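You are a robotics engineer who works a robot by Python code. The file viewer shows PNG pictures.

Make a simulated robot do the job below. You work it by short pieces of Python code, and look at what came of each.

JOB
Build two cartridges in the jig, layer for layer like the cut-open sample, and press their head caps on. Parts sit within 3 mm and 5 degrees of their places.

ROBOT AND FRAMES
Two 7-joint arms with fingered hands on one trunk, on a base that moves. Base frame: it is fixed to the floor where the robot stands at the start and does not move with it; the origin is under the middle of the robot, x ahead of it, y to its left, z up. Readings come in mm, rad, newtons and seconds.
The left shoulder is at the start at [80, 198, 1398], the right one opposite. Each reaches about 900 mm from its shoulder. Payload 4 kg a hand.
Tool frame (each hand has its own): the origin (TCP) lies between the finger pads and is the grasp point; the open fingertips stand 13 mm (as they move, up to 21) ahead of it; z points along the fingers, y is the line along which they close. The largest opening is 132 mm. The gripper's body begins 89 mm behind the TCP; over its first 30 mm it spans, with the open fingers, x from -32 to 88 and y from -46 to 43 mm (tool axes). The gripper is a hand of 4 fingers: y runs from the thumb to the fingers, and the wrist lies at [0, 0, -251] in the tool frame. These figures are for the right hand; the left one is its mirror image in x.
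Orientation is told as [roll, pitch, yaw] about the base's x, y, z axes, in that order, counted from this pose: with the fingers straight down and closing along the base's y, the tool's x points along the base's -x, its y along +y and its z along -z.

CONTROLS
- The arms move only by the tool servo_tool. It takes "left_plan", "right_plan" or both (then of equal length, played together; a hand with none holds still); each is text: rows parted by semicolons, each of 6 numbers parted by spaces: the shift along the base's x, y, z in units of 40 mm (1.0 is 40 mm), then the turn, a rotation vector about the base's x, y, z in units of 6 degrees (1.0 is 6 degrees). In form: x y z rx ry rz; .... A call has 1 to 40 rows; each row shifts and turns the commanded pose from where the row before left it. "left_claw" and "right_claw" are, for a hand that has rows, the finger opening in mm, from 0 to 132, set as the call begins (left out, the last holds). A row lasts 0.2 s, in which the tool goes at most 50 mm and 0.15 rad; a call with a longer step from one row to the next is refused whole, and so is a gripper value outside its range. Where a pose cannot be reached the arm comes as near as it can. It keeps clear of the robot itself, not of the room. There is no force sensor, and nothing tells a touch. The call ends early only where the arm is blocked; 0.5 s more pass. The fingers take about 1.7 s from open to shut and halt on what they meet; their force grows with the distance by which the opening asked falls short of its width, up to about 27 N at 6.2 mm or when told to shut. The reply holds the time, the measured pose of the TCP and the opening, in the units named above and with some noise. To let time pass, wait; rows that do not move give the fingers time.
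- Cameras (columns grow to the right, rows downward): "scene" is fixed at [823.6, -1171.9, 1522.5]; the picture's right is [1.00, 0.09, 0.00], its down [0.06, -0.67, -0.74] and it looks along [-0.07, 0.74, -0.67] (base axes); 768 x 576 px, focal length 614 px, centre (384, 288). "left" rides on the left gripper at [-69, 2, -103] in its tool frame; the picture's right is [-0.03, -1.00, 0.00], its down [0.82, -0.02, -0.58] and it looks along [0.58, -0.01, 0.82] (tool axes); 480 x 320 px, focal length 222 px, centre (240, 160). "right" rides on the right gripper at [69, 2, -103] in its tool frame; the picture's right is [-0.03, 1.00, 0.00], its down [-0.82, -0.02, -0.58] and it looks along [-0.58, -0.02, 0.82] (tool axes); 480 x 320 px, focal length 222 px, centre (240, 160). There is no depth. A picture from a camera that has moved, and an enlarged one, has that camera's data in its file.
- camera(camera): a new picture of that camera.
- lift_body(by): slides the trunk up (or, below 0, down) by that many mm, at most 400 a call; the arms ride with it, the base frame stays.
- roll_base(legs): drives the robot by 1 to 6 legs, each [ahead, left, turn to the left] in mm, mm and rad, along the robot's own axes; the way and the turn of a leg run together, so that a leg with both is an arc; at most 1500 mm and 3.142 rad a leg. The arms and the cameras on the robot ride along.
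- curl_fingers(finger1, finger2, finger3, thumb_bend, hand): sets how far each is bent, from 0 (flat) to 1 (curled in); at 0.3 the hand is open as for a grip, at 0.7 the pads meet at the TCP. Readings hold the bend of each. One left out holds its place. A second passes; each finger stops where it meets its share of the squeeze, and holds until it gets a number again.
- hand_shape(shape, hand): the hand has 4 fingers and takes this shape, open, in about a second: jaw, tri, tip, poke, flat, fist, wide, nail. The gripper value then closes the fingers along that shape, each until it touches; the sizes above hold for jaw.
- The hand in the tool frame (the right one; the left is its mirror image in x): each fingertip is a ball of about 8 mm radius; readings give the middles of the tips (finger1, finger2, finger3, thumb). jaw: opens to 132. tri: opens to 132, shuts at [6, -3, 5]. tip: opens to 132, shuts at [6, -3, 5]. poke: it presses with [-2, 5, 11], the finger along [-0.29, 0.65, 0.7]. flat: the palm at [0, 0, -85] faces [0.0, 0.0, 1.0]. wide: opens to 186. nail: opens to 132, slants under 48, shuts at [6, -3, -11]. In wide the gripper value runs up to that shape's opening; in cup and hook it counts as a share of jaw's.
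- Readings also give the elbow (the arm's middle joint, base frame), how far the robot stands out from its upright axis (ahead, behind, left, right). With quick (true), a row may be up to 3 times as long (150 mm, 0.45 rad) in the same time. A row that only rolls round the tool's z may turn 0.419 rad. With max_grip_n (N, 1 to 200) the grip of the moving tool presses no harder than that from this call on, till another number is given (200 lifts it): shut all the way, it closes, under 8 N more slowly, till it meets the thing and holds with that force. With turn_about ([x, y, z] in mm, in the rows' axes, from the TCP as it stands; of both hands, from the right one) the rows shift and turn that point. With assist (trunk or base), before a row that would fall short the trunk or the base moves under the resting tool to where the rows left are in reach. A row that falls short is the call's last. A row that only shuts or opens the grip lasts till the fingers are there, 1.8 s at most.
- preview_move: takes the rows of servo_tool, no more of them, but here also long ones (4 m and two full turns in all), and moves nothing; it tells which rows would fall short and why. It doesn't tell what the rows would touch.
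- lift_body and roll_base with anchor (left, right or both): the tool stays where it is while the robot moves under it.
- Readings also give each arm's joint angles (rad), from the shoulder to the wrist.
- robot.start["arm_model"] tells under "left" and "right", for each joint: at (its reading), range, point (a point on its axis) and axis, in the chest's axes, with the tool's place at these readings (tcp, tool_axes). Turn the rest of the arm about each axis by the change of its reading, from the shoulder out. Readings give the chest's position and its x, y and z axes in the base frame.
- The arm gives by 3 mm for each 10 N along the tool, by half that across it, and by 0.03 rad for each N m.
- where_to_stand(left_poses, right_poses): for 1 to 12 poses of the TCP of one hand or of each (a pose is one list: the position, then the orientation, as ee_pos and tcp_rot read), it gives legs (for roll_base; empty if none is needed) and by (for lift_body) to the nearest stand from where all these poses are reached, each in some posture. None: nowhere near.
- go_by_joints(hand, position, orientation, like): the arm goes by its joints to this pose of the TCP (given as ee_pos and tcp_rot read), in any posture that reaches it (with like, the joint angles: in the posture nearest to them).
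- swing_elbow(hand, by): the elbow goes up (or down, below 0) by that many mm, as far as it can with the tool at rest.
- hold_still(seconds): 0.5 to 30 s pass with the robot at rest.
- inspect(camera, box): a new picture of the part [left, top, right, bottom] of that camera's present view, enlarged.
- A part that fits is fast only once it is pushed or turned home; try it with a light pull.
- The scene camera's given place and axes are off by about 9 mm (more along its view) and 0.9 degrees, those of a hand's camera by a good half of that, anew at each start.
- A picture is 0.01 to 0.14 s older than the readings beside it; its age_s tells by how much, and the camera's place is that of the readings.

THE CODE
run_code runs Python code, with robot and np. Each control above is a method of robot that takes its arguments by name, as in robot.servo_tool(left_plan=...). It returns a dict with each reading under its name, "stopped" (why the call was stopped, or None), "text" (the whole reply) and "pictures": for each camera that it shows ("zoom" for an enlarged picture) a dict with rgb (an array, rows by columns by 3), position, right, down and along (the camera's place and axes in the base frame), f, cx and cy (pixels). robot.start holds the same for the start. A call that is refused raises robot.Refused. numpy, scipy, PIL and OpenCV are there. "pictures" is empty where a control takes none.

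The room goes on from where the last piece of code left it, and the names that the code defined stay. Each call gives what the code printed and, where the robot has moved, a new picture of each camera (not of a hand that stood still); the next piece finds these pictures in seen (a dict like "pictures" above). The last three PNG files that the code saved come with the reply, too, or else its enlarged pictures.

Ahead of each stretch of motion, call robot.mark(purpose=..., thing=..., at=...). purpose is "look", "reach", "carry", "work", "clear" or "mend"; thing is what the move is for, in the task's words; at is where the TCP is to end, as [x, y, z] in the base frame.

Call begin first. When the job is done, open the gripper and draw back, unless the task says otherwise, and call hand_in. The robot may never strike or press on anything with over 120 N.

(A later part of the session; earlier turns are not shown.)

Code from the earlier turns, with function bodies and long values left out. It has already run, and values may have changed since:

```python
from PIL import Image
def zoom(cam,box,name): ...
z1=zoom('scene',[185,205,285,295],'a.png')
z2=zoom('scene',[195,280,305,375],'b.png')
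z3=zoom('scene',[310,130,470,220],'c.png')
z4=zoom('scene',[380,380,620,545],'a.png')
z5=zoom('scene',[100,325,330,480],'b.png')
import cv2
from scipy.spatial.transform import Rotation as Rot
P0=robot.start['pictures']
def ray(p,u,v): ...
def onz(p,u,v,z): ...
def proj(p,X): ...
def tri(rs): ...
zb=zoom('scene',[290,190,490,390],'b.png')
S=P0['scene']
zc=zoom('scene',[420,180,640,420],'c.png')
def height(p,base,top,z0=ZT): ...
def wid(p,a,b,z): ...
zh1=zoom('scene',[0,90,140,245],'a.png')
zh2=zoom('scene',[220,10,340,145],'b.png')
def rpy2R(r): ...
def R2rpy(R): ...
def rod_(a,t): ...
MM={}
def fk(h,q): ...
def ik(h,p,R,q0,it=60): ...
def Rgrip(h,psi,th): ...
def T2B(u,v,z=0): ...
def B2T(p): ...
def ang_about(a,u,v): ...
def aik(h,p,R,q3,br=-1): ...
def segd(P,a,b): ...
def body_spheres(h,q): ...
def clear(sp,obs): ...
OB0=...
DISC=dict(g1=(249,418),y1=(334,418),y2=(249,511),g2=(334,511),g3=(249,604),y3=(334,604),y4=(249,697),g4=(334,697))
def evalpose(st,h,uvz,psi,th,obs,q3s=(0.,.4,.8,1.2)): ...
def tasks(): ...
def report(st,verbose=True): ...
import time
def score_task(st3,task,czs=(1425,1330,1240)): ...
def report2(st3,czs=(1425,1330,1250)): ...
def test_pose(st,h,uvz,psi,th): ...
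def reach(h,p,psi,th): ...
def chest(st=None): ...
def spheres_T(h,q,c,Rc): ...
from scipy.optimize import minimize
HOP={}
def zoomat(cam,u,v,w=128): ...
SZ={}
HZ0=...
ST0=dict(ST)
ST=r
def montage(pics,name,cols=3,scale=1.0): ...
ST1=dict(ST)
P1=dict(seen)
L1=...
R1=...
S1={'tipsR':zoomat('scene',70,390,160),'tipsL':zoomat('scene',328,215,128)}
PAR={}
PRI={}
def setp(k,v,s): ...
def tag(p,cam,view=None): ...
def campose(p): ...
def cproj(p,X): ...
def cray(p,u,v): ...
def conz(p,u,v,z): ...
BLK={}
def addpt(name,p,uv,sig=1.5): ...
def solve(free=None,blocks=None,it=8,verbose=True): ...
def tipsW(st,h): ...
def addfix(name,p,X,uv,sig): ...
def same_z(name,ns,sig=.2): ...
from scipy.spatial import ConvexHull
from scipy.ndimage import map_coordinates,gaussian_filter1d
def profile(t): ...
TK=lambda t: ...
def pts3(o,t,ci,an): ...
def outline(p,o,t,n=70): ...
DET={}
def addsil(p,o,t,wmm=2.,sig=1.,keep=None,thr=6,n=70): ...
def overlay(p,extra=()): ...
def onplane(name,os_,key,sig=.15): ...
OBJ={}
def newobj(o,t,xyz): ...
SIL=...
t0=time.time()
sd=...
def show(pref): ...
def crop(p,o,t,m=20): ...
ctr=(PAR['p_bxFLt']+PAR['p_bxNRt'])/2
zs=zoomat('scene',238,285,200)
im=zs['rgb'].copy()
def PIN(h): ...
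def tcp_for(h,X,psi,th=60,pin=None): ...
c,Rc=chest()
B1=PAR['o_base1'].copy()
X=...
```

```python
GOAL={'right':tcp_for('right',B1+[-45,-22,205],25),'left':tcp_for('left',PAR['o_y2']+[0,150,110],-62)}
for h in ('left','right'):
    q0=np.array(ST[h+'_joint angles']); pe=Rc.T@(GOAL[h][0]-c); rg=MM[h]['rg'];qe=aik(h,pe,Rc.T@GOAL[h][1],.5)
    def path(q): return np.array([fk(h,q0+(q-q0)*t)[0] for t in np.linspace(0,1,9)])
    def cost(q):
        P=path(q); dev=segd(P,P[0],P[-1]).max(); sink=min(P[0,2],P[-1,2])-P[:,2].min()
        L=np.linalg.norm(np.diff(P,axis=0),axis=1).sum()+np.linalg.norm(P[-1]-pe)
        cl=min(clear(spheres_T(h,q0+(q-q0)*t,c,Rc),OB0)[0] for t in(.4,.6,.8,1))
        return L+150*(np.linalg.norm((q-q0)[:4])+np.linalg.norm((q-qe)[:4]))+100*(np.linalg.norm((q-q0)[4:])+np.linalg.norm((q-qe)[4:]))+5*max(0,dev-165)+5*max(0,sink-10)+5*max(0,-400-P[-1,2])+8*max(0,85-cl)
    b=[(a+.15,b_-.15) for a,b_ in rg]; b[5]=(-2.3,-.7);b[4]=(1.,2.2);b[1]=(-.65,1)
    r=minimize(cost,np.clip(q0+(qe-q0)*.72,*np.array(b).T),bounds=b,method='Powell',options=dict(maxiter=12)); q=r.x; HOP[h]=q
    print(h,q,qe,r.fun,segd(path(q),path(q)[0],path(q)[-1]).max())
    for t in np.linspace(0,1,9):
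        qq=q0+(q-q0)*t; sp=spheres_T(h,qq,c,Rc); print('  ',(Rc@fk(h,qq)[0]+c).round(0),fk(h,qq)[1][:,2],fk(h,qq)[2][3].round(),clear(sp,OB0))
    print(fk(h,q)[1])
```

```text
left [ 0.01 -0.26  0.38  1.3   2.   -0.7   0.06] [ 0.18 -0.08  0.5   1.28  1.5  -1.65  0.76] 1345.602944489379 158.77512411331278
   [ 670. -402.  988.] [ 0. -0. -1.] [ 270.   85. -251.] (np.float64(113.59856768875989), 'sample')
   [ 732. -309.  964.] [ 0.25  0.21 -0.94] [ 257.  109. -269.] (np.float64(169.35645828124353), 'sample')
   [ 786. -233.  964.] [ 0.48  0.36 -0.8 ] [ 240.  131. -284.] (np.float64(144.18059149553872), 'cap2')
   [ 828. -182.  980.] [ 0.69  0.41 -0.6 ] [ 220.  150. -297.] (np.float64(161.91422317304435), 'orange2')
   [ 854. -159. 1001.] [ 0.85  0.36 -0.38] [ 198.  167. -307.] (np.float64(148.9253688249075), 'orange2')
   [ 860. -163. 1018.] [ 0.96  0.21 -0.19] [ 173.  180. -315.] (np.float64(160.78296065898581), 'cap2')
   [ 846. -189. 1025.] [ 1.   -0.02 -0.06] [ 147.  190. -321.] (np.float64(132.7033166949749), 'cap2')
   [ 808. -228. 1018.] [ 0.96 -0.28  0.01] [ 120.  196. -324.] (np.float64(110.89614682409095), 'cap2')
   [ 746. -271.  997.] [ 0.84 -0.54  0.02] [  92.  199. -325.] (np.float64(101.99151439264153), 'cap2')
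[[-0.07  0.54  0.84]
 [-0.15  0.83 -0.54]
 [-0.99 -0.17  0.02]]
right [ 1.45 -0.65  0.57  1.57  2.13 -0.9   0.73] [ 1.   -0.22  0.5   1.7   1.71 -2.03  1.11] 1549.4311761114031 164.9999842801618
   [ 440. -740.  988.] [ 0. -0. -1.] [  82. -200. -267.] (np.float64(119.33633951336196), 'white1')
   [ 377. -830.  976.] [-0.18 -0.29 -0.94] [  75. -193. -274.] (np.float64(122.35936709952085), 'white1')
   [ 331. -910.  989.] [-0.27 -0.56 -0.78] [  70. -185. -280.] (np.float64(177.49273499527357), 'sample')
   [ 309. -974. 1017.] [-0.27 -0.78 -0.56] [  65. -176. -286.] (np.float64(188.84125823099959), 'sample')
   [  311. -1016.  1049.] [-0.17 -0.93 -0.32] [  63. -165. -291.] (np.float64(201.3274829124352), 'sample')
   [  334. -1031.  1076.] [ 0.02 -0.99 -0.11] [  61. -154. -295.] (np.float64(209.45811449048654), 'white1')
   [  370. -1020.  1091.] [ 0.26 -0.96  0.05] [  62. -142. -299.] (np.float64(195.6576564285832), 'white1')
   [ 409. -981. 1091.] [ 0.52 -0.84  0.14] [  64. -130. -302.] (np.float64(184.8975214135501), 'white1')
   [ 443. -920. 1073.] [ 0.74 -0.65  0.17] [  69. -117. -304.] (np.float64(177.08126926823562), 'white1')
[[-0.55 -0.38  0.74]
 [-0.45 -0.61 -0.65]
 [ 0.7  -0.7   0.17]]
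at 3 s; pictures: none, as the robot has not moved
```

```python
def cur(h): return np.array(ST[h+'_ee_pos'],float),rpy2R(ST[h+'_tcp_rot'])
def rv(R): return Rot.from_matrix(R).as_rotvec()
def Rv(v): return Rot.from_rotvec(v).as_matrix()
def traj(h,wps,start=None,acc=450,w=.62):
    """wps: (p,R,v,blend): v mm/s on the way to that point, blend radius at it"""
    pts=[(*(start or cur(h)),None,0)]+[(np.array(x[0],float),x[1],x[2] if len(x)>2 else 220,x[3] if len(x)>3 else 60) for x in wps]
    def lerp(a,b,t): return a[0]+(b[0]-a[0])*t,Rv(rv(b[1]@a[1].T)*t)@a[1]
    n=len(pts);L=[max(np.linalg.norm(pts[i+1][0]-pts[i][0]),250*np.linalg.norm(rv(pts[i+1][1]@pts[i][1].T)),1e-6) for i in range(n-1)]
    D=[];V=[]
    for i in range(n-1):
        a=min(pts[i][3]/L[i],.5) if i>0 else 0; b=min(pts[i+1][3]/L[i],.5) if i<n-2 else 0
        for t in np.linspace(a,1-b,40): D.append(lerp(pts[i],pts[i+1],t));V.append(pts[i+1][2])
        if b>0:
            A=lerp(pts[i],pts[i+1],1-b);C=lerp(pts[i+1],pts[i+2],min(pts[i+1][3]/L[i+1],.5))
            for t in np.linspace(0,1,22)[1:-1]: D.append(lerp(lerp(A,pts[i+1],t),lerp(pts[i+1],C,t),t));V.append(pts[i+1][2]*(1-t)+pts[i+2][2]*t)
    P=np.array([d[0] for d in D]);Rs=Rot.from_matrix(np.array([d[1] for d in D]))
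    dp=np.linalg.norm(np.diff(P,axis=0),axis=1);da=(Rs[1:]*Rs[:-1].inv()).magnitude();ds=np.maximum(np.maximum(dp,da*235/w),1e-6)
    vl=np.minimum(235,np.array(V[1:])*ds/np.maximum(dp,1e-9));v=np.r_[0,np.minimum(vl[:-1],vl[1:]),0]
    for i in range(1,len(v)): v[i]=min(v[i],np.sqrt(v[i-1]**2+2*acc*ds[i-1]))
    for i in range(len(v)-2,-1,-1): v[i]=min(v[i],np.sqrt(v[i+1]**2+2*acc*ds[i]))
    T=np.r_[0,np.cumsum(2*ds/np.maximum(v[1:]+v[:-1],1e-3))];k=max(1,int(np.ceil(T[-1]/.2)))
    out=[]
    for t in np.linspace(0,T[-1],k+1):
        i=min(np.searchsorted(T,t,'right')-1,len(T)-2);out.append(lerp(D[i],D[i+1],(t-T[i])/(T[i+1]-T[i])))
    return out
def rows(tr): return [np.r_[(b[0]-a[0])/40,np.degrees(rv(b[1]@a[1].T))/6] for a,b in zip(tr[:-1],tr[1:])]
def txt(rs): return '; '.join(' '.join('%.4f'%x for x in r) for r in rs)
def check(h,tr,ignore=(),held=None,verbose=True,c_=None):
    c,Rc=chest();c=c if c_ is None else c_;obs={k:v for k,v in OB0.items() if k not in ignore};out=[];qs=[];hm=(999,None)
    for p,R in tr:
        rs=[]
        for q3 in(0,.4,.8,1.2):
            q=aik(h,Rc.T@(p-c),Rc.T@R,q3)
            if q is not None: rs.append((clear(spheres_T(h,q,c,Rc),obs),q))
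        out.append(min(r[0] for r in rs) if rs else (-999,'noIK'));qs.append(rs[min(1,len(rs)-1)][1] if rs else None)
        if held is not None:
            X=B2T(p+R@PIN(h));r_,dn=held
            for k,(u,v,rr,top) in obs.items():
                d=max(np.hypot(X[0]-u,X[1]-v)-rr-r_,X[2]-dn-top)
                if d<hm[0]: hm=(round(d),k)
    i=int(np.argmin([o[0] for o in out]))
    print(h,len(tr)-1,'rows; least clearance',round(out[i][0]),out[i][1],'at',i,'held',hm)
    if verbose: print('  q5',[None if q is None else round(q[4],1) for q in qs[::2]],'\n  q6',[None if q is None else round(q[5],1) for q in qs[::2]],'\n  q2',[None if q is None else round(q[1],1) for q in qs[::2]])
    t=robot.preview_move(**{h+'_plan':txt(rows(tr)[:40])})['text'];print('  ',t.split('left fingertips')[0].split('right fingertips')[0].strip())
def brief(r):
    print('t',r['t'],'stopped',r['stopped'],'chest',r['chest position'])
    for h in('left','right'): print(' ',h,r[h+'_ee_pos'],r[h+'_tcp_rot'],'w',r[h+'_width'],'q',r[h+'_joint angles'],'elb',r[h+'_elbow'])
    ex=[l for l in r['text'].split('\n') if not l.startswith(('t:','left_','right_','trunk tr','robot x','stands','chest'))]
    if ex: print(' ',ex)
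def run(left=None,right=None,lclaw=None,rclaw=None,ldelay=0,rdelay=0,hold=0,**kw):
    global ST
    R_={}
    if left is not None: R_['left']=[np.zeros(6)]*ldelay+rows(left)
    if right is not None: R_['right']=[np.zeros(6)]*rdelay+rows(right)
    n=max(len(v) for v in R_.values())+hold
    for k in R_: R_[k]+=[np.zeros(6)]*(n-len(R_[k]))
    for s in range(0,n,40):
        a={k+'_plan':txt(v[s:s+40]) for k,v in R_.items()}
        if s==0:
            if lclaw is not None: a['left_claw']=float(lclaw)
            if rclaw is not None: a['right_claw']=float(rclaw)
        ST=robot.servo_tool(**a,**kw)
        if ST['stopped']: break
    brief(ST)
    for h,tr in(('left',left),('right',right)):
        if tr is not None: p,R=cur(h);print('  err',h,p-tr[-1][0],np.degrees(rv(R@tr[-1][1].T)))
    return ST
def mark(pu,th,at): robot.mark(purpose=pu,thing=th,at=[round(float(x),1) for x in at])
for h,th in(('right','base with rod, first cartridge'),('left','gold mesh disc, first cartridge')):
    p,R,_,_=fk(h,HOP[h]);p=Rc@p+c;R=Rc@R
    mark('reach',th,p)
    ST=robot.go_by_joints(hand=h,position=p.tolist(),orientation=R2rpy(R).tolist(),like=HOP[h].tolist());brief(ST)
```

```text
Traceback (most recent call last):
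  File "code23", line 73, in <module>
    ST=robot.go_by_joints(hand=h,position=p.tolist(),orientation=R2rpy(R).tolist(),like=HOP[h].tolist());brief(ST)
Refused: it found no way there; nothing moved
at 3 s; pictures: scene
```

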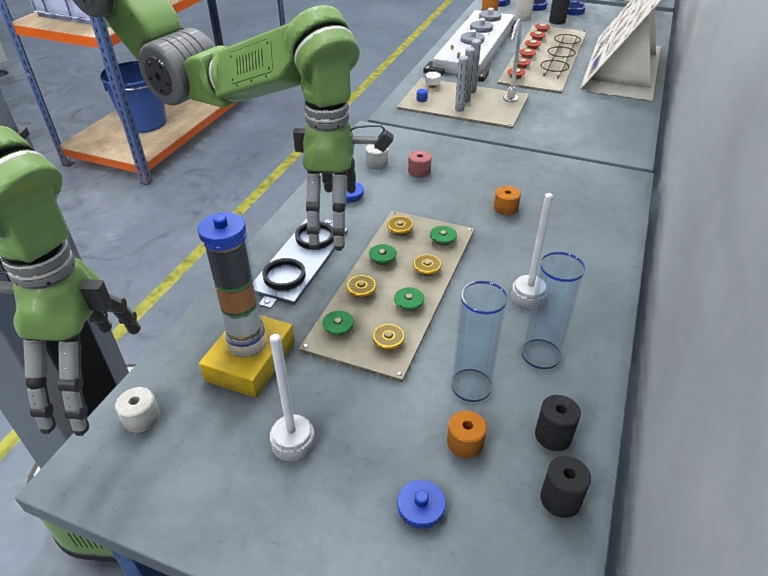

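```python
def jtraj(h,qs,c,Rc):
    wp=[]
    for a,b in zip(qs[:-1],qs[1:]):
        for t in np.linspace(0,1,9)[1:]:
            p,R,_,_=fk(h,a+(b-a)*t);wp.append((Rc@p+c,Rc@R,230,30))
    return wp
for h in('left','right'):
    q0=np.array(ST[h+'_joint angles'])
    tr=traj(h,jtraj(h,[q0,HOP[h]],c,Rc)+[(*GOAL[h],200,0)],w=.7)
    print(len(tr));print(robot.preview_move(**{h+'_plan':txt(rows(tr)[:40])})['text'])
    tr=traj(h,[(*GOAL[h],200,0)],w=.7)
    print('direct',len(tr));print(robot.preview_move(**{h+'_plan':txt(rows(tr)[:40])})['text'])
    p,R,_,_=fk(h,HOP[h]);print(robot.where_to_stand(**{h+'_poses':[[*(Rc@p+c).tolist(),*R2rpy(Rc@R).tolist()]]})['text'])
```

```text
27
every row is in reach
left fingertips at the last pose, as now bent (base frame): [[783.0, -236.0, 984.0], [774.0, -220.0, 953.0], [643.0, -289.0, 953.0], [652.0, -305.0, 985.0]]
direct 15
left hand would fall short: row 8, 9, 10, 11, 12, 13, 14 (row 8: joint 5 at its end (1 is at the shoulder); short by 6.0 mm and 0.052 rad; another posture of the arm reaches the last pose; with assist the robot looks for a place from which the rows are in reach)
left fingertips at the last pose, as now bent (base frame): [[782.0, -236.0, 985.0], [774.0, -221.0, 954.0], [643.0, -289.0, 954.0], [651.0, -305.0, 985.0]]
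legs: []
by: 0.0
33
every row is in reach
right fingertips at the last pose, as now bent (base frame): [[652.0, -788.0, 1060.0], [636.0, -796.0, 1029.0], [573.0, -662.0, 1029.0], [589.0, -654.0, 1060.0]]
direct 24
right hand would fall short: row 17, 18, 19, 20, 21, 22 (row 17: joint 5, 6 at its end (1 is at the shoulder); short by 6.0 mm and 0.087 rad; another posture of the arm reaches the last pose; with assist the robot looks for a place from which the rows are in reach)
right fingertips at the last pose, as now bent (base frame): [[653.0, -789.0, 1059.0], [636.0, -797.0, 1028.0], [574.0, -663.0, 1028.0], [590.0, -655.0, 1059.0]]
legs: []
by: 0.0
at 3 s; pictures: scene
```

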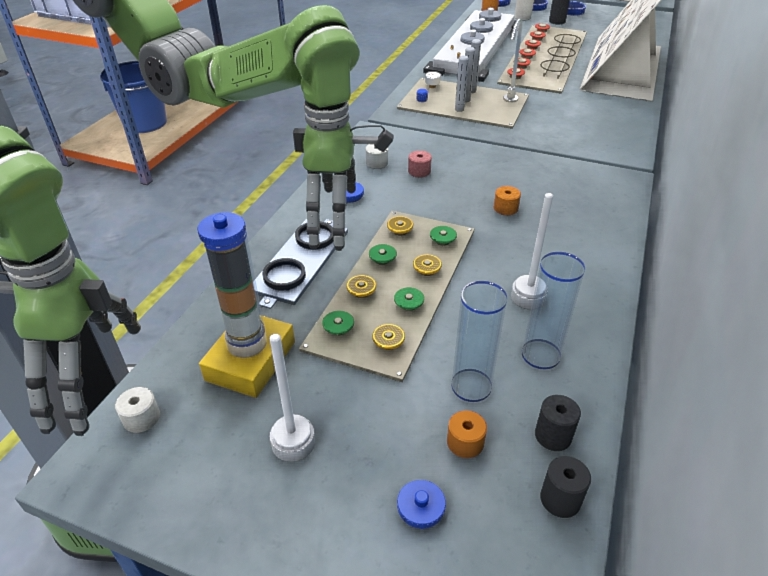

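```python
TR={}
for h in('left','right'):
    q0=np.array(ST[h+'_joint angles'])
    TR[h]=traj(h,jtraj(h,[q0,HOP[h]],c,Rc)+[(*GOAL[h],200,0)],w=.7)
mark('reach','base with rod (right hand), gold mesh disc (left hand)',GOAL['right'][0])
run(left=TR['left'],right=TR['right'],lclaw=70,rclaw=44)
print(ST['left_fingertips'],ST['right_fingertips'],ST['left_bend'],ST['right_bend'])
```

```text
t 11.4 stopped None chest [148.5, -342.2, 1415.0]
  left [712.4, -258.5, 971.3] [-0.004, -1.049, -1.084] w 69.6 q [0.188, -0.15, 0.646, 1.122, 1.504, -1.613, 0.668] elb [308.7, -126.6, 1116.0]
  right [609.5, -727.9, 1046.7] [-0.013, 1.046, -2.717] w 44.3 q [1.002, -0.532, 1.059, 1.258, 1.639, -1.897, 0.871] elb [242.4, -563.1, 1143.4]
  ["left joints allow a turn about the tool's z of: [3.84, -2.618]", "right joints allow a turn about the tool's z of: [2.269, -4.189]"]
  err left [0.13 2.35 0.68] [-0.14  0.05 -0.31]
  err right [-0.39  1.72  0.65] [ 0.31  0.22 -0.03]
[[-18.2, 42.9, 5.1], [17.7, 42.5, 4.4], [18.1, -42.9, 5.1], [-18.2, -43.4, 4.5]] [[17.4, 29.9, 4.9], [-18.3, 29.6, 4.7], [-17.4, -30.2, 5.0], [17.6, -30.3, 5.3]] [0.49, 0.49, 0.49, 0.49] [0.57, 0.57, 0.57, 0.57]
at 11 s; pictures: scene, right, left
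```

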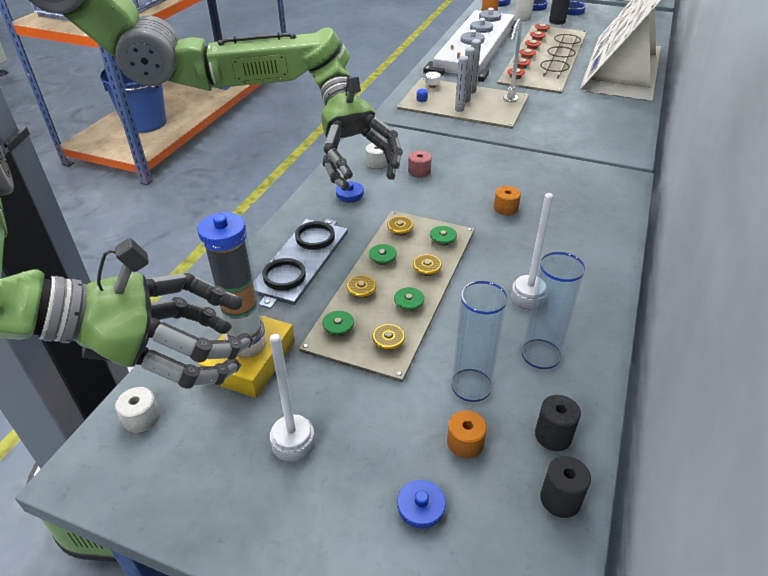

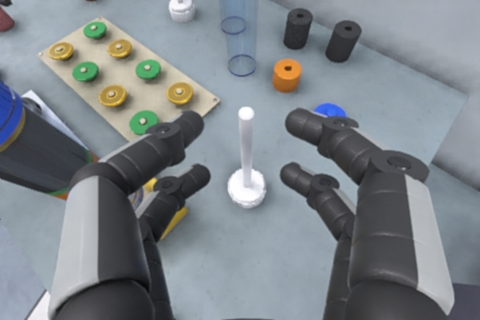

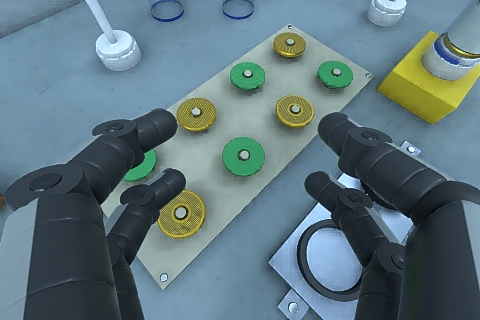

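```python
def toolpt(p,h,u,v,x):
    o,d=cray(p,u,v);P,R=cur(h);o=R.T@(o-P);d=R.T@d;return o+d*(x-o[0])/d[0]
pr=tag(dict(seen['right']),'right','R2');pl=tag(dict(seen['left']),'left','L2')
for uv in[(167,130),(339,121),(399,163)]: print('R',toolpt(pr,'right',*uv,29))
for uv in[(116,127),(371,135),(47,181)]: print('L',toolpt(pl,'left',*uv,-29))
for uv in[(70,129),(33,184),(423,133)]:
    o,d=cray(P1['left'],*uv);P=np.array(ST1['left_ee_pos']);R=rpy2R(ST1['left_tcp_rot']);o=R.T@(o-P);d=R.T@d;print('open',o+d*(-29-o[0])/d[0])
def look(cam,view,o,t,margin=1.5,full=None):
    full=full or tag(robot.camera(camera=cam)['pictures'][cam],cam,view)
    U=outline(full,o,t)[5];ctr=(U.min(0)+U.max(0))/2;sz=U.max(0)-U.min(0);asp=4/3 if cam=='scene' else 1.5
    W=768 if cam=='scene' else 480
    w=int(np.clip(max(sz[0],sz[1]*asp)*margin,W/6,W))
    return tag(zoomat(cam,*ctr,w),cam,view)
NEW=[]
for o in('y1','g1','g2','y2','y3','g3','y4'): NEW.append((look('left','L2',o,'disc',full=pl),o,'disc'))
for o,t in(('base2','base'),('base1','base'),('tube1','tubeb'),('tube2','tubeb'),('jig2','ring')): NEW.append((look('left','L2',o,t,full=pl),o,t))
for o,t in [(k,'disc') for k in('y1','g2','y2','y3','g3','y4','g4')]+[('base1','base'),('base1','rod'),('orange1','orange'),('black1','black'),('black2','black'),('tube1','tubeb'),('tube2','tubeb')]: NEW.append((look('right','R2',o,t,full=pr),o,t))
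for w in(4,2.5,1.5):
    for p,o,t in NEW: addsil(p,o,t,w)
    sd=solve(it=4)
SIL+=NEW
show(('cam','t_','Z','v_','o_base','o_jig','o_y2'))
montage([crop(*x) for x in NEW],'a.png',7,.7)
S2=[tag(zoomat('scene',190,330,160),'scene'),tag(zoomat('scene',362,150,128),'scene')]
montage([overlay(S2[0],tipsW(ST,'right')),overlay(S2[1],tipsW(ST,'left')),overlay(tag(zoomat('right',240,160,200),'right','R2'),tipsW(ST,'right')),overlay(tag(zoomat('left',245,160,240),'left','L2'),tipsW(ST,'left'))],'b.png',2)
```

```text
R [ 29.   -35.49 -16.85]
R [ 29.    43.56 -11.18]
R [ 29.    52.37 -44.26]
L [-29.    49.47 -19.04]
L [-29.   -45.18 -21.15]
L [-29.    53.25 -49.86]
open [-29.    66.91 -20.08]
open [-29.    57.81 -50.25]
open [-29.   -65.55 -18.42]
cam_scene [-5.    0.21 -4.11  9.85  3.55  8.46] [0.64 0.51 0.77 0.46 0.59 0.49]
cam_left [-3.69 -5.25  8.83  0.24  1.87  3.26] [0.37 0.35 0.37 1.09 0.93 1.02]
cam_right [-2.57 -2.25 -6.58 -6.96 -4.54 -4.21] [0.27 0.29 0.43 0.73 0.73 0.89]
v_L1 [ 0.01 -0.1   0.44  0.17  0.08 -0.27] [0.28 0.31 0.27 0.88 0.83 0.79]
v_R1 [-0.35  0.06 -0.11 -0.41 -0.03 -0.48] [0.31 0.31 0.29 0.73 0.77 0.72]
v_R0 [ 0.35 -0.2   0.05 -0.    0.55  0.14] [0.29 0.29 0.31 0.77 0.81 0.85]
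v_L0 [-0.1   0.2  -0.18 -0.16 -0.12  0.  ] [0.31 0.3  0.32 0.98 0.97 0.99]
ZT [821.25] [0.34]
t_disc [24.9   5.55  0.91] [0.04 0.33 0.19]
t_white [24.92 39.34  1.61] [0.06 0.52 0.32]
t_orange [24.91 38.52  0.65] [0.06 0.43 0.3 ]
t_black [24.91 59.48  1.62] [0.05 0.38 0.25]
t_ring [36.87 12.07] [0.07 0.22]
t_base [29.02 21.66 25.79 29.44  2.02] [0.06 0.33 0.33 0.38 0.69]
t_rod [  6.04 205.2    2.12] [0.04 0.64 0.81]
t_tube [ 28.98 178.59   5.01] [0.06 0.24 0.13]
t_cap [29.07  5.64 17.63  0.79] [0.08 0.36 0.35 0.32]
t_knob [ 8. 19. 30.  2.] 0
ZD [841.03] [0.34]
ZJ [831.26] [0.35]
o_y2 [ 711.78 -409.03  841.  ] [0.26 0.28 0.34]
o_base1 [ 653.5  -708.48  821.13] [0.27 0.24 0.34]
o_base2 [ 993.11 -389.87  821.1 ] [0.44 0.42 0.35]
o_jig1 [ 573.85 -381.73  831.27] [0.24 0.29 0.34]
o_jig2 [ 608.03 -266.67  831.25] [0.27 0.36 0.35]
v_R2 [-0.02  0.12  0.04  0.27 -0.61  0.25] [0.32 0.32 0.29 0.76 0.78 0.7 ]
v_L2 [ 0.06 -0.15 -0.22 -0.    0.08  0.34] [0.29 0.31 0.27 0.88 0.84 0.78]
at 11 s; pictures: a.png, b.png
```

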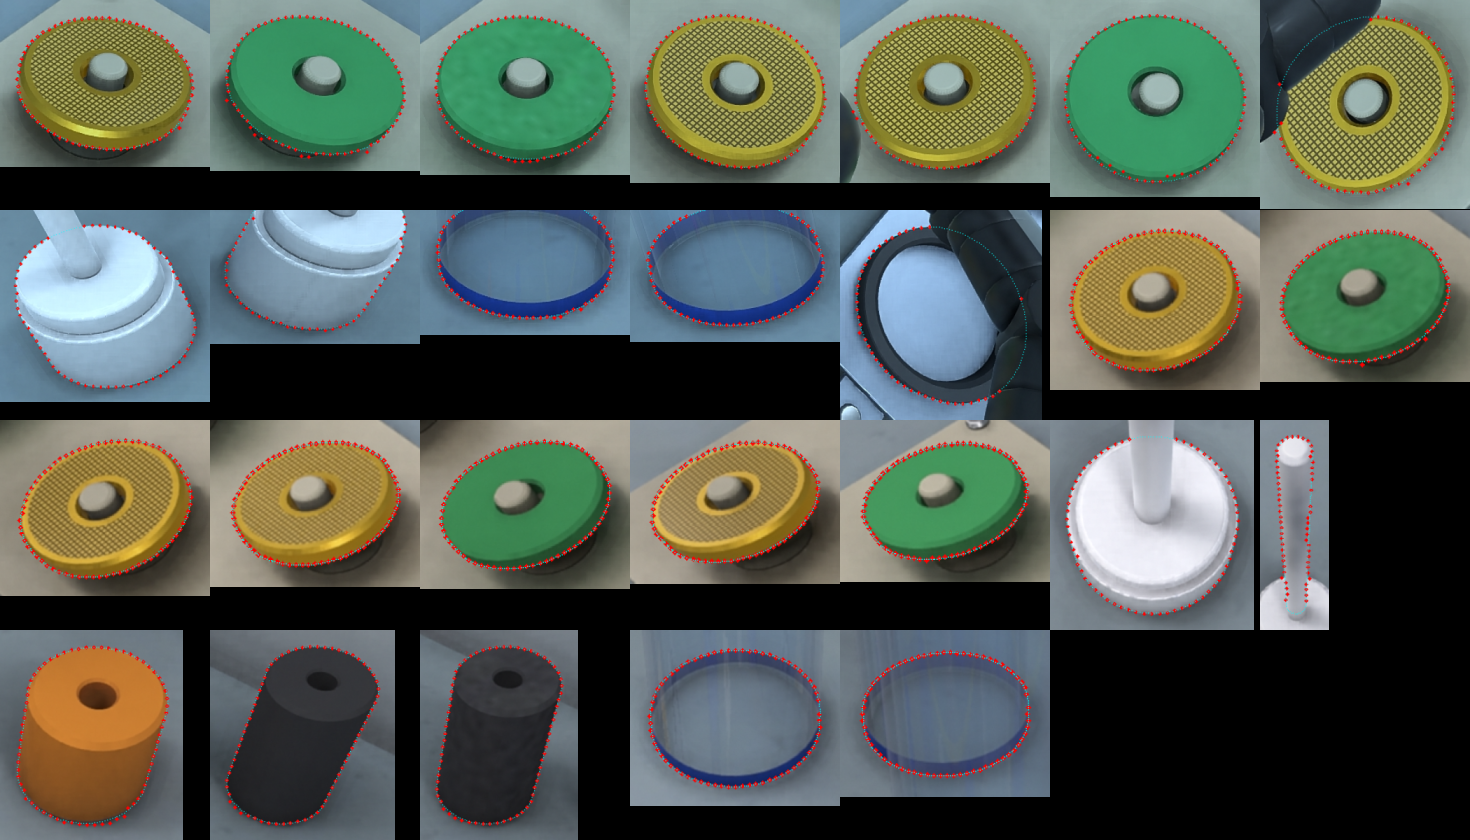

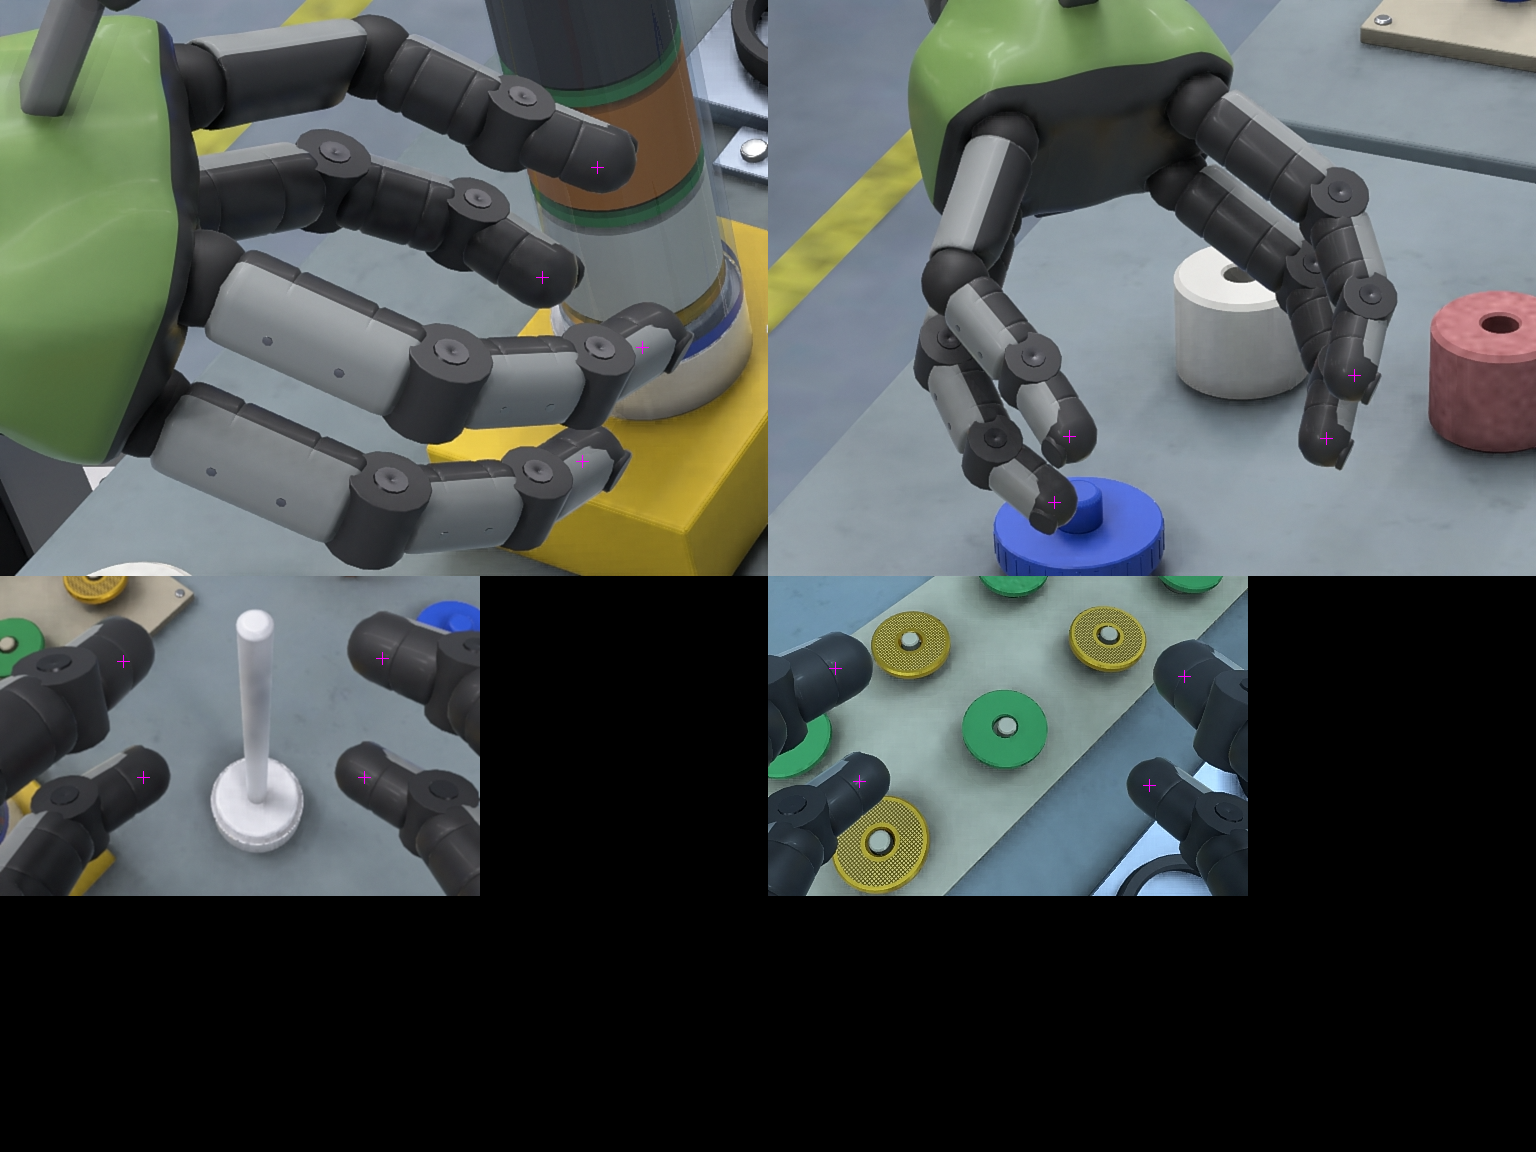

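```python
def PIN(h): return np.array([-18. if h=='right' else 18.,0,5])
def body_spheres(h,q):
    tcp,R,pts,axs=fk(h,q); s=1 if h=='right' else -1
    out=[]
    def line(a,b,r,n): 
        for t in np.linspace(0,1,n): out.append([*(a+(b-a)*t),r])
    line(pts[1],pts[2],60,3);line(pts[2],pts[3],60,4);line(pts[3],pts[4],58,3);line(pts[4],pts[5],48,5)
    out.append([*pts[5],62]); line(pts[5],tcp-R[:,2]*112,46,5)
    out.append([*(tcp+R@np.array([70*s,0,-108])),22]);out.append([*(tcp+R@np.array([-36*s,0,-115])),18])
    for x in(-18,18):
        for y in(-1,1):
            for yy,zz,r in((30,-88,12),(54,-49,13),(50,-19,11),(43,5,8)): out.append([*(tcp+R@np.array([x,y*yy,zz])),r])
    return np.array(out)
def up(X,dz): return np.array(X[:3],float)+[0,0,dz]
def back(X,psi,d,dz=0): return np.array(X[:3],float)+[-d*np.cos(np.radians(psi)),-d*np.sin(np.radians(psi)),dz]
def W(h,X,psi,v=220,b=60,th=60): return (*tcp_for(h,X,psi,th),v,b)
def pin(h): p,R=cur(h);return p+R@PIN(h)
ZT=PAR['ZT'][0]
GR=up(PAR['o_base1'],182);GL=up(PAR['o_y2'],2.9)
tr=traj('right',[W('right',back(GR,25,12,7),25,120,10),W('right',GR,25,50)])
tl=traj('left',[W('left',back(GL,-65,8,30),-65,220,25),W('left',GL,-65,55)])
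check('right',tr,ignore=('base1',));check('left',tl)
mark('reach','base with rod (right hand), gold mesh disc (left hand)',tr[-1][0])
run(left=tl,right=tr)
print(pin('right')-GR,pin('left')-GL)
Z=[tag(zoomat('scene',*cproj(S,GR)),'scene'),tag(zoomat('scene',*cproj(S,GL)),'scene'),tag(zoomat('right',245,175,160),'right'),tag(zoomat('left',245,185,200),'left')]
montage([overlay(Z[0],tipsW(ST,'right')),overlay(Z[1],tipsW(ST,'left')),overlay(Z[2],[*tipsW(ST,'right'),GR]),overlay(Z[3],[*tipsW(ST,'left'),up(GL,3)])],'a.png',2)
```

```text
right 5 rows; least clearance 68 sample at 5 held (999, None)
  q5 [np.float64(1.7), np.float64(1.6), np.float64(1.6)] 
  q6 [np.float64(-2.0), np.float64(-1.9), np.float64(-1.8)] 
  q2 [np.float64(-0.2), np.float64(-0.2), np.float64(-0.2)]
   every row is in reach
left 8 rows; least clearance 96 cap2 at 8 held (999, None)
  q5 [np.float64(1.5), np.float64(1.5), np.float64(1.4), np.float64(1.4), np.float64(1.4)] 
  q6 [np.float64(-1.6), np.float64(-1.5), np.float64(-1.3), np.float64(-1.1), np.float64(-1.0)] 
  q2 [np.float64(-0.0), np.float64(-0.0), np.float64(-0.0), np.float64(0.1), np.float64(0.1)]
   every row is in reach
t 13.4 stopped None chest [147.7, -342.9, 1409.0]
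  left [712.8, -412.8, 860.8] [-0.004, -1.046, -1.126] w 69.6 q [-0.195, 0.077, 0.36, 0.867, 1.393, -1.052, 0.351] elb [339.9, -165.7, 1102.4]
  right [656.3, -705.4, 1021.8] [0.004, 1.048, -2.702] w 44.3 q [0.855, -0.461, 0.979, 1.229, 1.515, -1.695, 0.813] elb [254.2, -569.7, 1129.5]
  ["left joints allow a turn about the tool's z of: [3.316, -2.967]", "right joints allow a turn about the tool's z of: [2.443, -4.014]"]
  err left [-0.95  0.46 -1.19] [0.01 0.13 0.29]
  err right [-1.44  1.11  0.58] [-0.08 -0.09 -0.01]
[-1.41  1.08  0.57] [-1.02  0.46 -1.19]
at 13 s; pictures: scene, right, left, a.png
```

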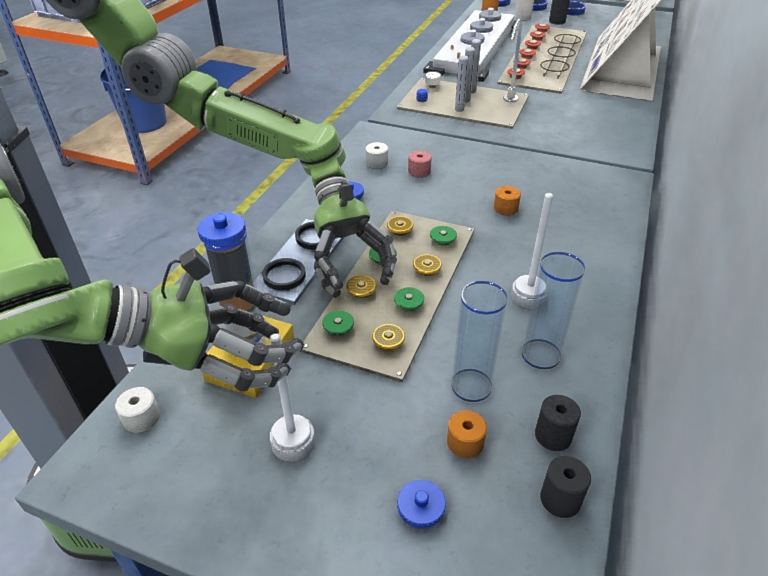

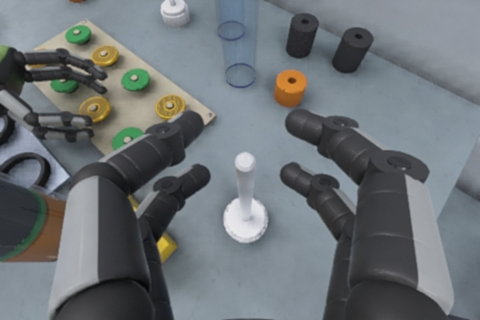

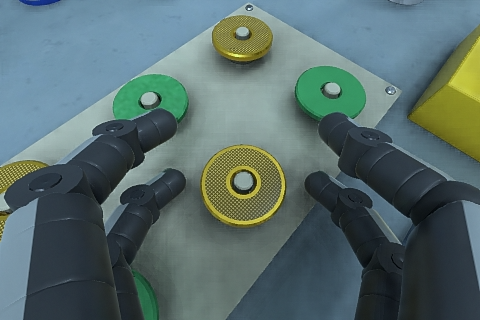

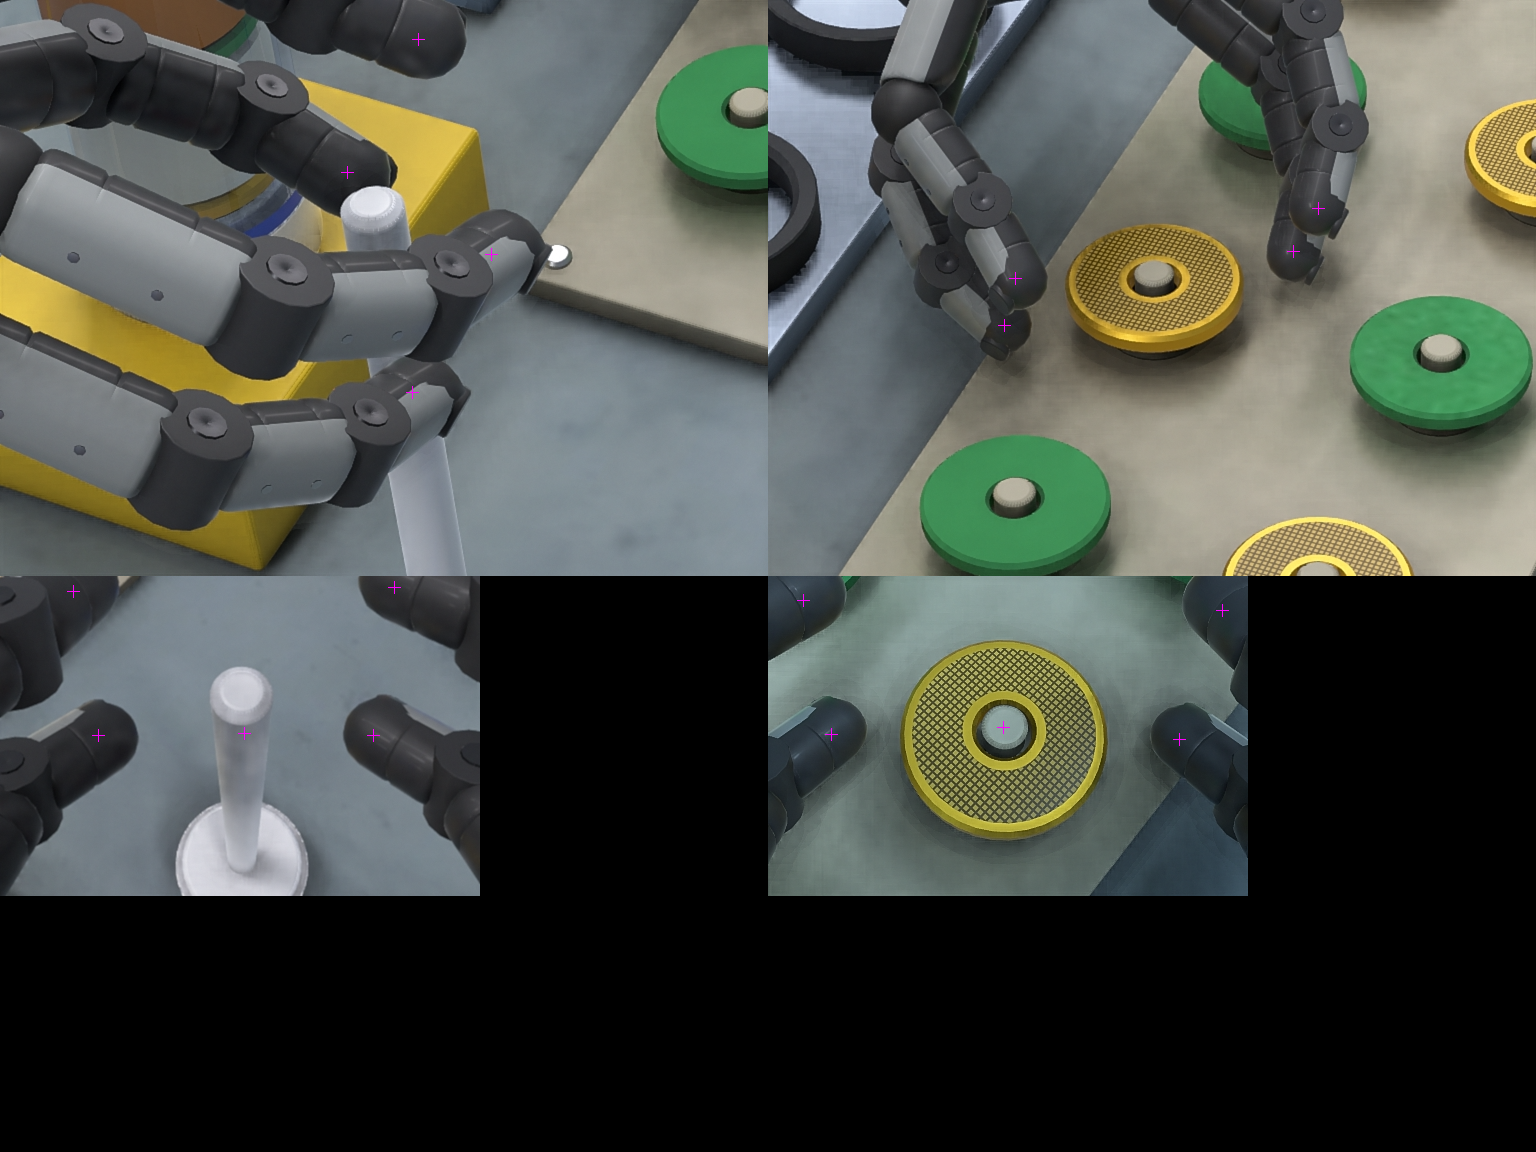

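```python
def shift(h,d,n=1):
    p,R=cur(h);return [(p+np.array(d)*i/n,R) for i in range(n+1)]
mark('reach','base with rod (right hand), gold mesh disc (left hand)',tr[-1][0])
run(left=shift('left',GL-pin('left')),right=shift('right',GR-pin('right')),lclaw=43,rclaw=4,hold=3,max_grip_n=16)
print(ST['left_fingertips'],ST['right_fingertips'],ST['left_bend'],ST['right_bend'])
Z=[tag(zoomat('scene',*cproj(S,GR)),'scene'),tag(zoomat('scene',*cproj(S,GL)),'scene'),tag(zoomat('right',245,175,160),'right'),tag(zoomat('left',245,185,200),'left')]
montage([overlay(Z[0],tipsW(ST,'right')),overlay(Z[1],tipsW(ST,'left')),overlay(Z[2],[*tipsW(ST,'right'),GR]),overlay(Z[3],[*tipsW(ST,'left'),up(GL,3)])],'a.png',2)
```

```text
t 14.6 stopped None chest [147.5, -342.9, 1409.0]
  left [714.3, -413.8, 864.2] [-0.001, -1.044, -1.136] w 36.9 q [-0.194, 0.082, 0.361, 0.864, 1.393, -1.065, 0.356] elb [339.9, -163.8, 1105.8]
  right [656.1, -707.6, 1020.6] [0.004, 1.048, -2.702] w 21.6 q [0.857, -0.457, 0.979, 1.225, 1.517, -1.695, 0.813] elb [254.2, -569.7, 1129.5]
  ["left joints allow a turn about the tool's z of: [3.316, -2.967]", "right joints allow a turn about the tool's z of: [2.443, -4.014]"]
  err left [ 0.48 -0.54  2.21] [ 0.14 -0.03 -0.42]
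  err right [-1.61 -1.12 -0.63] [0. 0. 0.]
[[-18.5, 13.6, 1.4], [18.5, 29.7, 5.3], [18.3, -30.3, 5.7], [-18.2, -18.9, 1.8]] [[18.2, 18.7, 5.4], [-18.2, 18.9, 5.4], [-18.0, -18.2, 4.2], [18.0, -15.7, 5.1]] [0.68, 0.57, 0.57, 0.6] [0.64, 0.64, 0.64, 0.64]
at 15 s; pictures: scene, right, left, a.png
```

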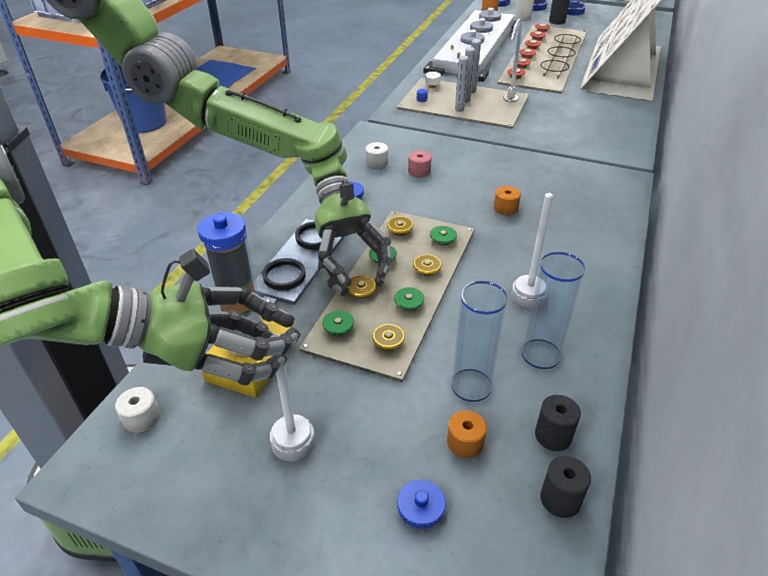

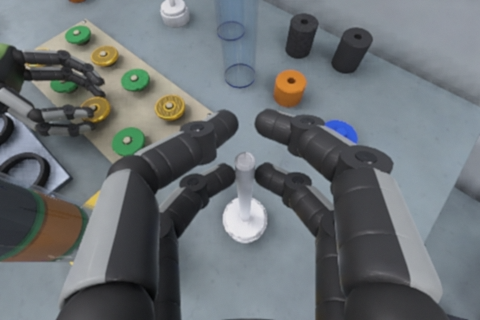

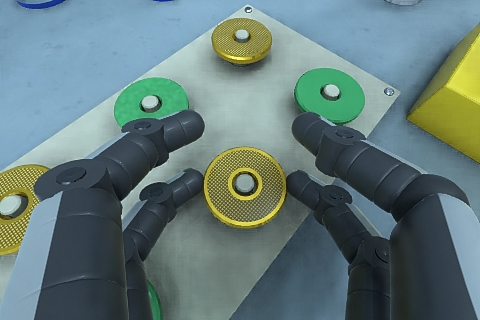

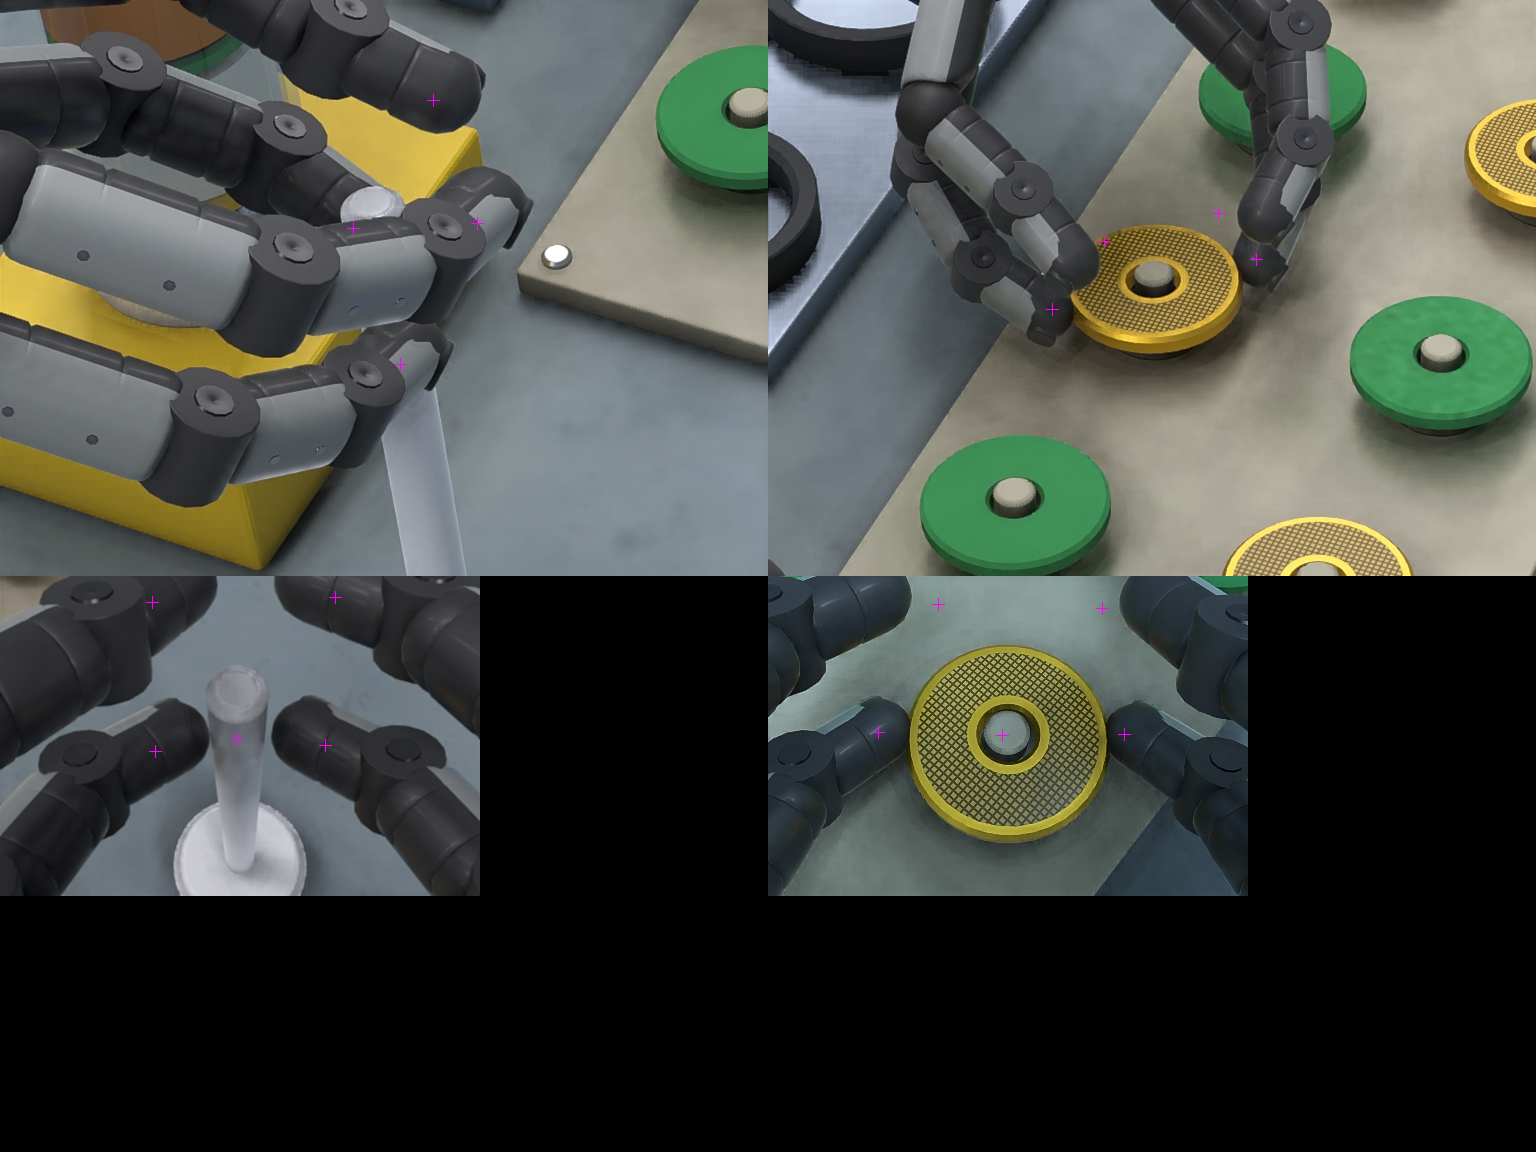

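```python
MOUNT={}
for h in('left','right'):
    p=P0[h];R=rpy2R(ST0[h+'_tcp_rot']);MOUNT[h]=(R.T@(p['position']-ST0[h+'_ee_pos']),R.T@np.stack([p['right'],p['down'],p['along']],1))
def pose_from_pic(h,p):
    R=Rot.from_matrix(np.stack([p['right'],p['down'],p['along']],1)@MOUNT[h][1].T).as_matrix();return p['position']-R@MOUNT[h][0],R
for h in('left','right'):
    print(MOUNT[h][0])
    for p in(ST['pictures'].get(h),seen[h],robot.camera(camera=h)['pictures'][h]):
        if p: P,R=pose_from_pic(h,p);print(h,P,R2rpy(R)*1000,p['age_s'])
Z=[tag(zoomat('right',245,175,160),'right'),tag(zoomat('left',245,185,200),'left')]
montage([overlay(Z[0],[*tipsW(ST,'right'),GR]),overlay(Z[1],[*tipsW(ST,'left'),up(GL,3)])],'a.png',2)
```

```text
[ -69.69    1.   -103.24]
left [ 713.07 -414.37  863.15] [   -5.98 -1045.78 -1133.67] 0.032
left [ 713.07 -414.37  863.15] [   -5.98 -1045.78 -1133.67] 0.032
[  68.3     0.74 -103.63]
right [ 659.47 -707.64 1022.66] [    0.23  1049.56 -2707.12] 0.045
right [ 659.47 -707.64 1022.66] [    0.23  1049.56 -2707.12] 0.045
at 15 s; pictures: a.png
```

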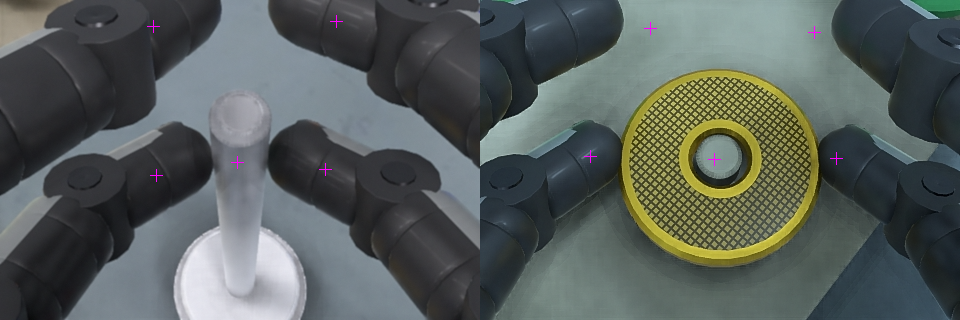

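```python
pr3=tag(dict(seen['right']),'right','R3');pl3=tag(dict(seen['left']),'left','L3')
for v in('v_R3','v_L3'): setp(v,np.zeros(6),[3,3,3,.008,.008,.008])
NEW=[(look('left','L3',o,'disc',full=pl3),o,'disc') for o in('y1','g1','g2','y3')]
NEW+=[(look('right','R3',o,t,full=pr3),o,t) for o,t in[('y1','disc'),('g2','disc'),('y3','disc'),('g4','disc'),('orange1','orange'),('black1','black'),('black2','black'),('tube1','tubeb'),('tube2','tubeb'),('base2','base')]]
for w in(4,2.5,1.5):
    ks=[addsil(p,o,t,w) for p,o,t in NEW]
    sd=solve(free={'v_R3','v_L3'},it=4,blocks=[k for k in ks if k in BLK])
show(('v_R3','v_L3'))
for h,ps in(('left',[(ST0,P0['left']),(ST1,P1['left']),(ST,pl3)]),('right',[(ST0,P0['right']),(ST1,P1['right']),(ST,pr3)])):
    for st,p in ps:
        R=rpy2R(st[h+'_tcp_rot']);print(h,R.T@(p['position']-st[h+'_ee_pos']),np.degrees(rv(R.T@np.stack([p['right'],p['down'],p['along']],1))))
for h,p,ee,ro in(('left',pl,[712.4,-258.5,971.3],[-0.004,-1.049,-1.084]),('right',pr,[609.5,-727.9,1046.7],[-0.013,1.046,-2.717])):
    R=rpy2R(ro);print(h,R.T@(p['position']-ee),np.degrees(rv(R.T@np.stack([p['right'],p['down'],p['along']],1))))
print(ST['pictures'].keys())
```

```text
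v_R3 [ 0.1   0.61  0.26 -1.29 -0.67 -1.  ] [0.24 0.24 0.17 0.58 0.44 0.26]
v_L3 [-0.86  0.07 -0.5   0.29 -1.08  0.76] [0.43 0.24 0.16 1.37 2.12 0.81]
left [ -69.69    1.   -103.24] [-27.59  27.98 -88.35]
left [ -69.91    2.18 -104.17] [-27.34  28.13 -88.12]
left [ -68.6     0.03 -102.84] [-27.36  28.05 -88.38]
right [  68.3     0.74 -103.63] [-27.36 -28.    88.2 ]
right [  67.18    2.84 -102.16] [-27.35 -28.02  88.42]
right [  71.44    2.31 -102.14] [-27.29 -27.95  88.37]
left [ -69.37    0.96 -104.05] [-27.34  28.05 -88.34]
right [  69.86    1.56 -102.09] [-27.39 -28.14  88.27]
dict_keys([])
at 15 s; pictures: 823_zoom.png, 824_zoom.png, 825_zoom.png
```

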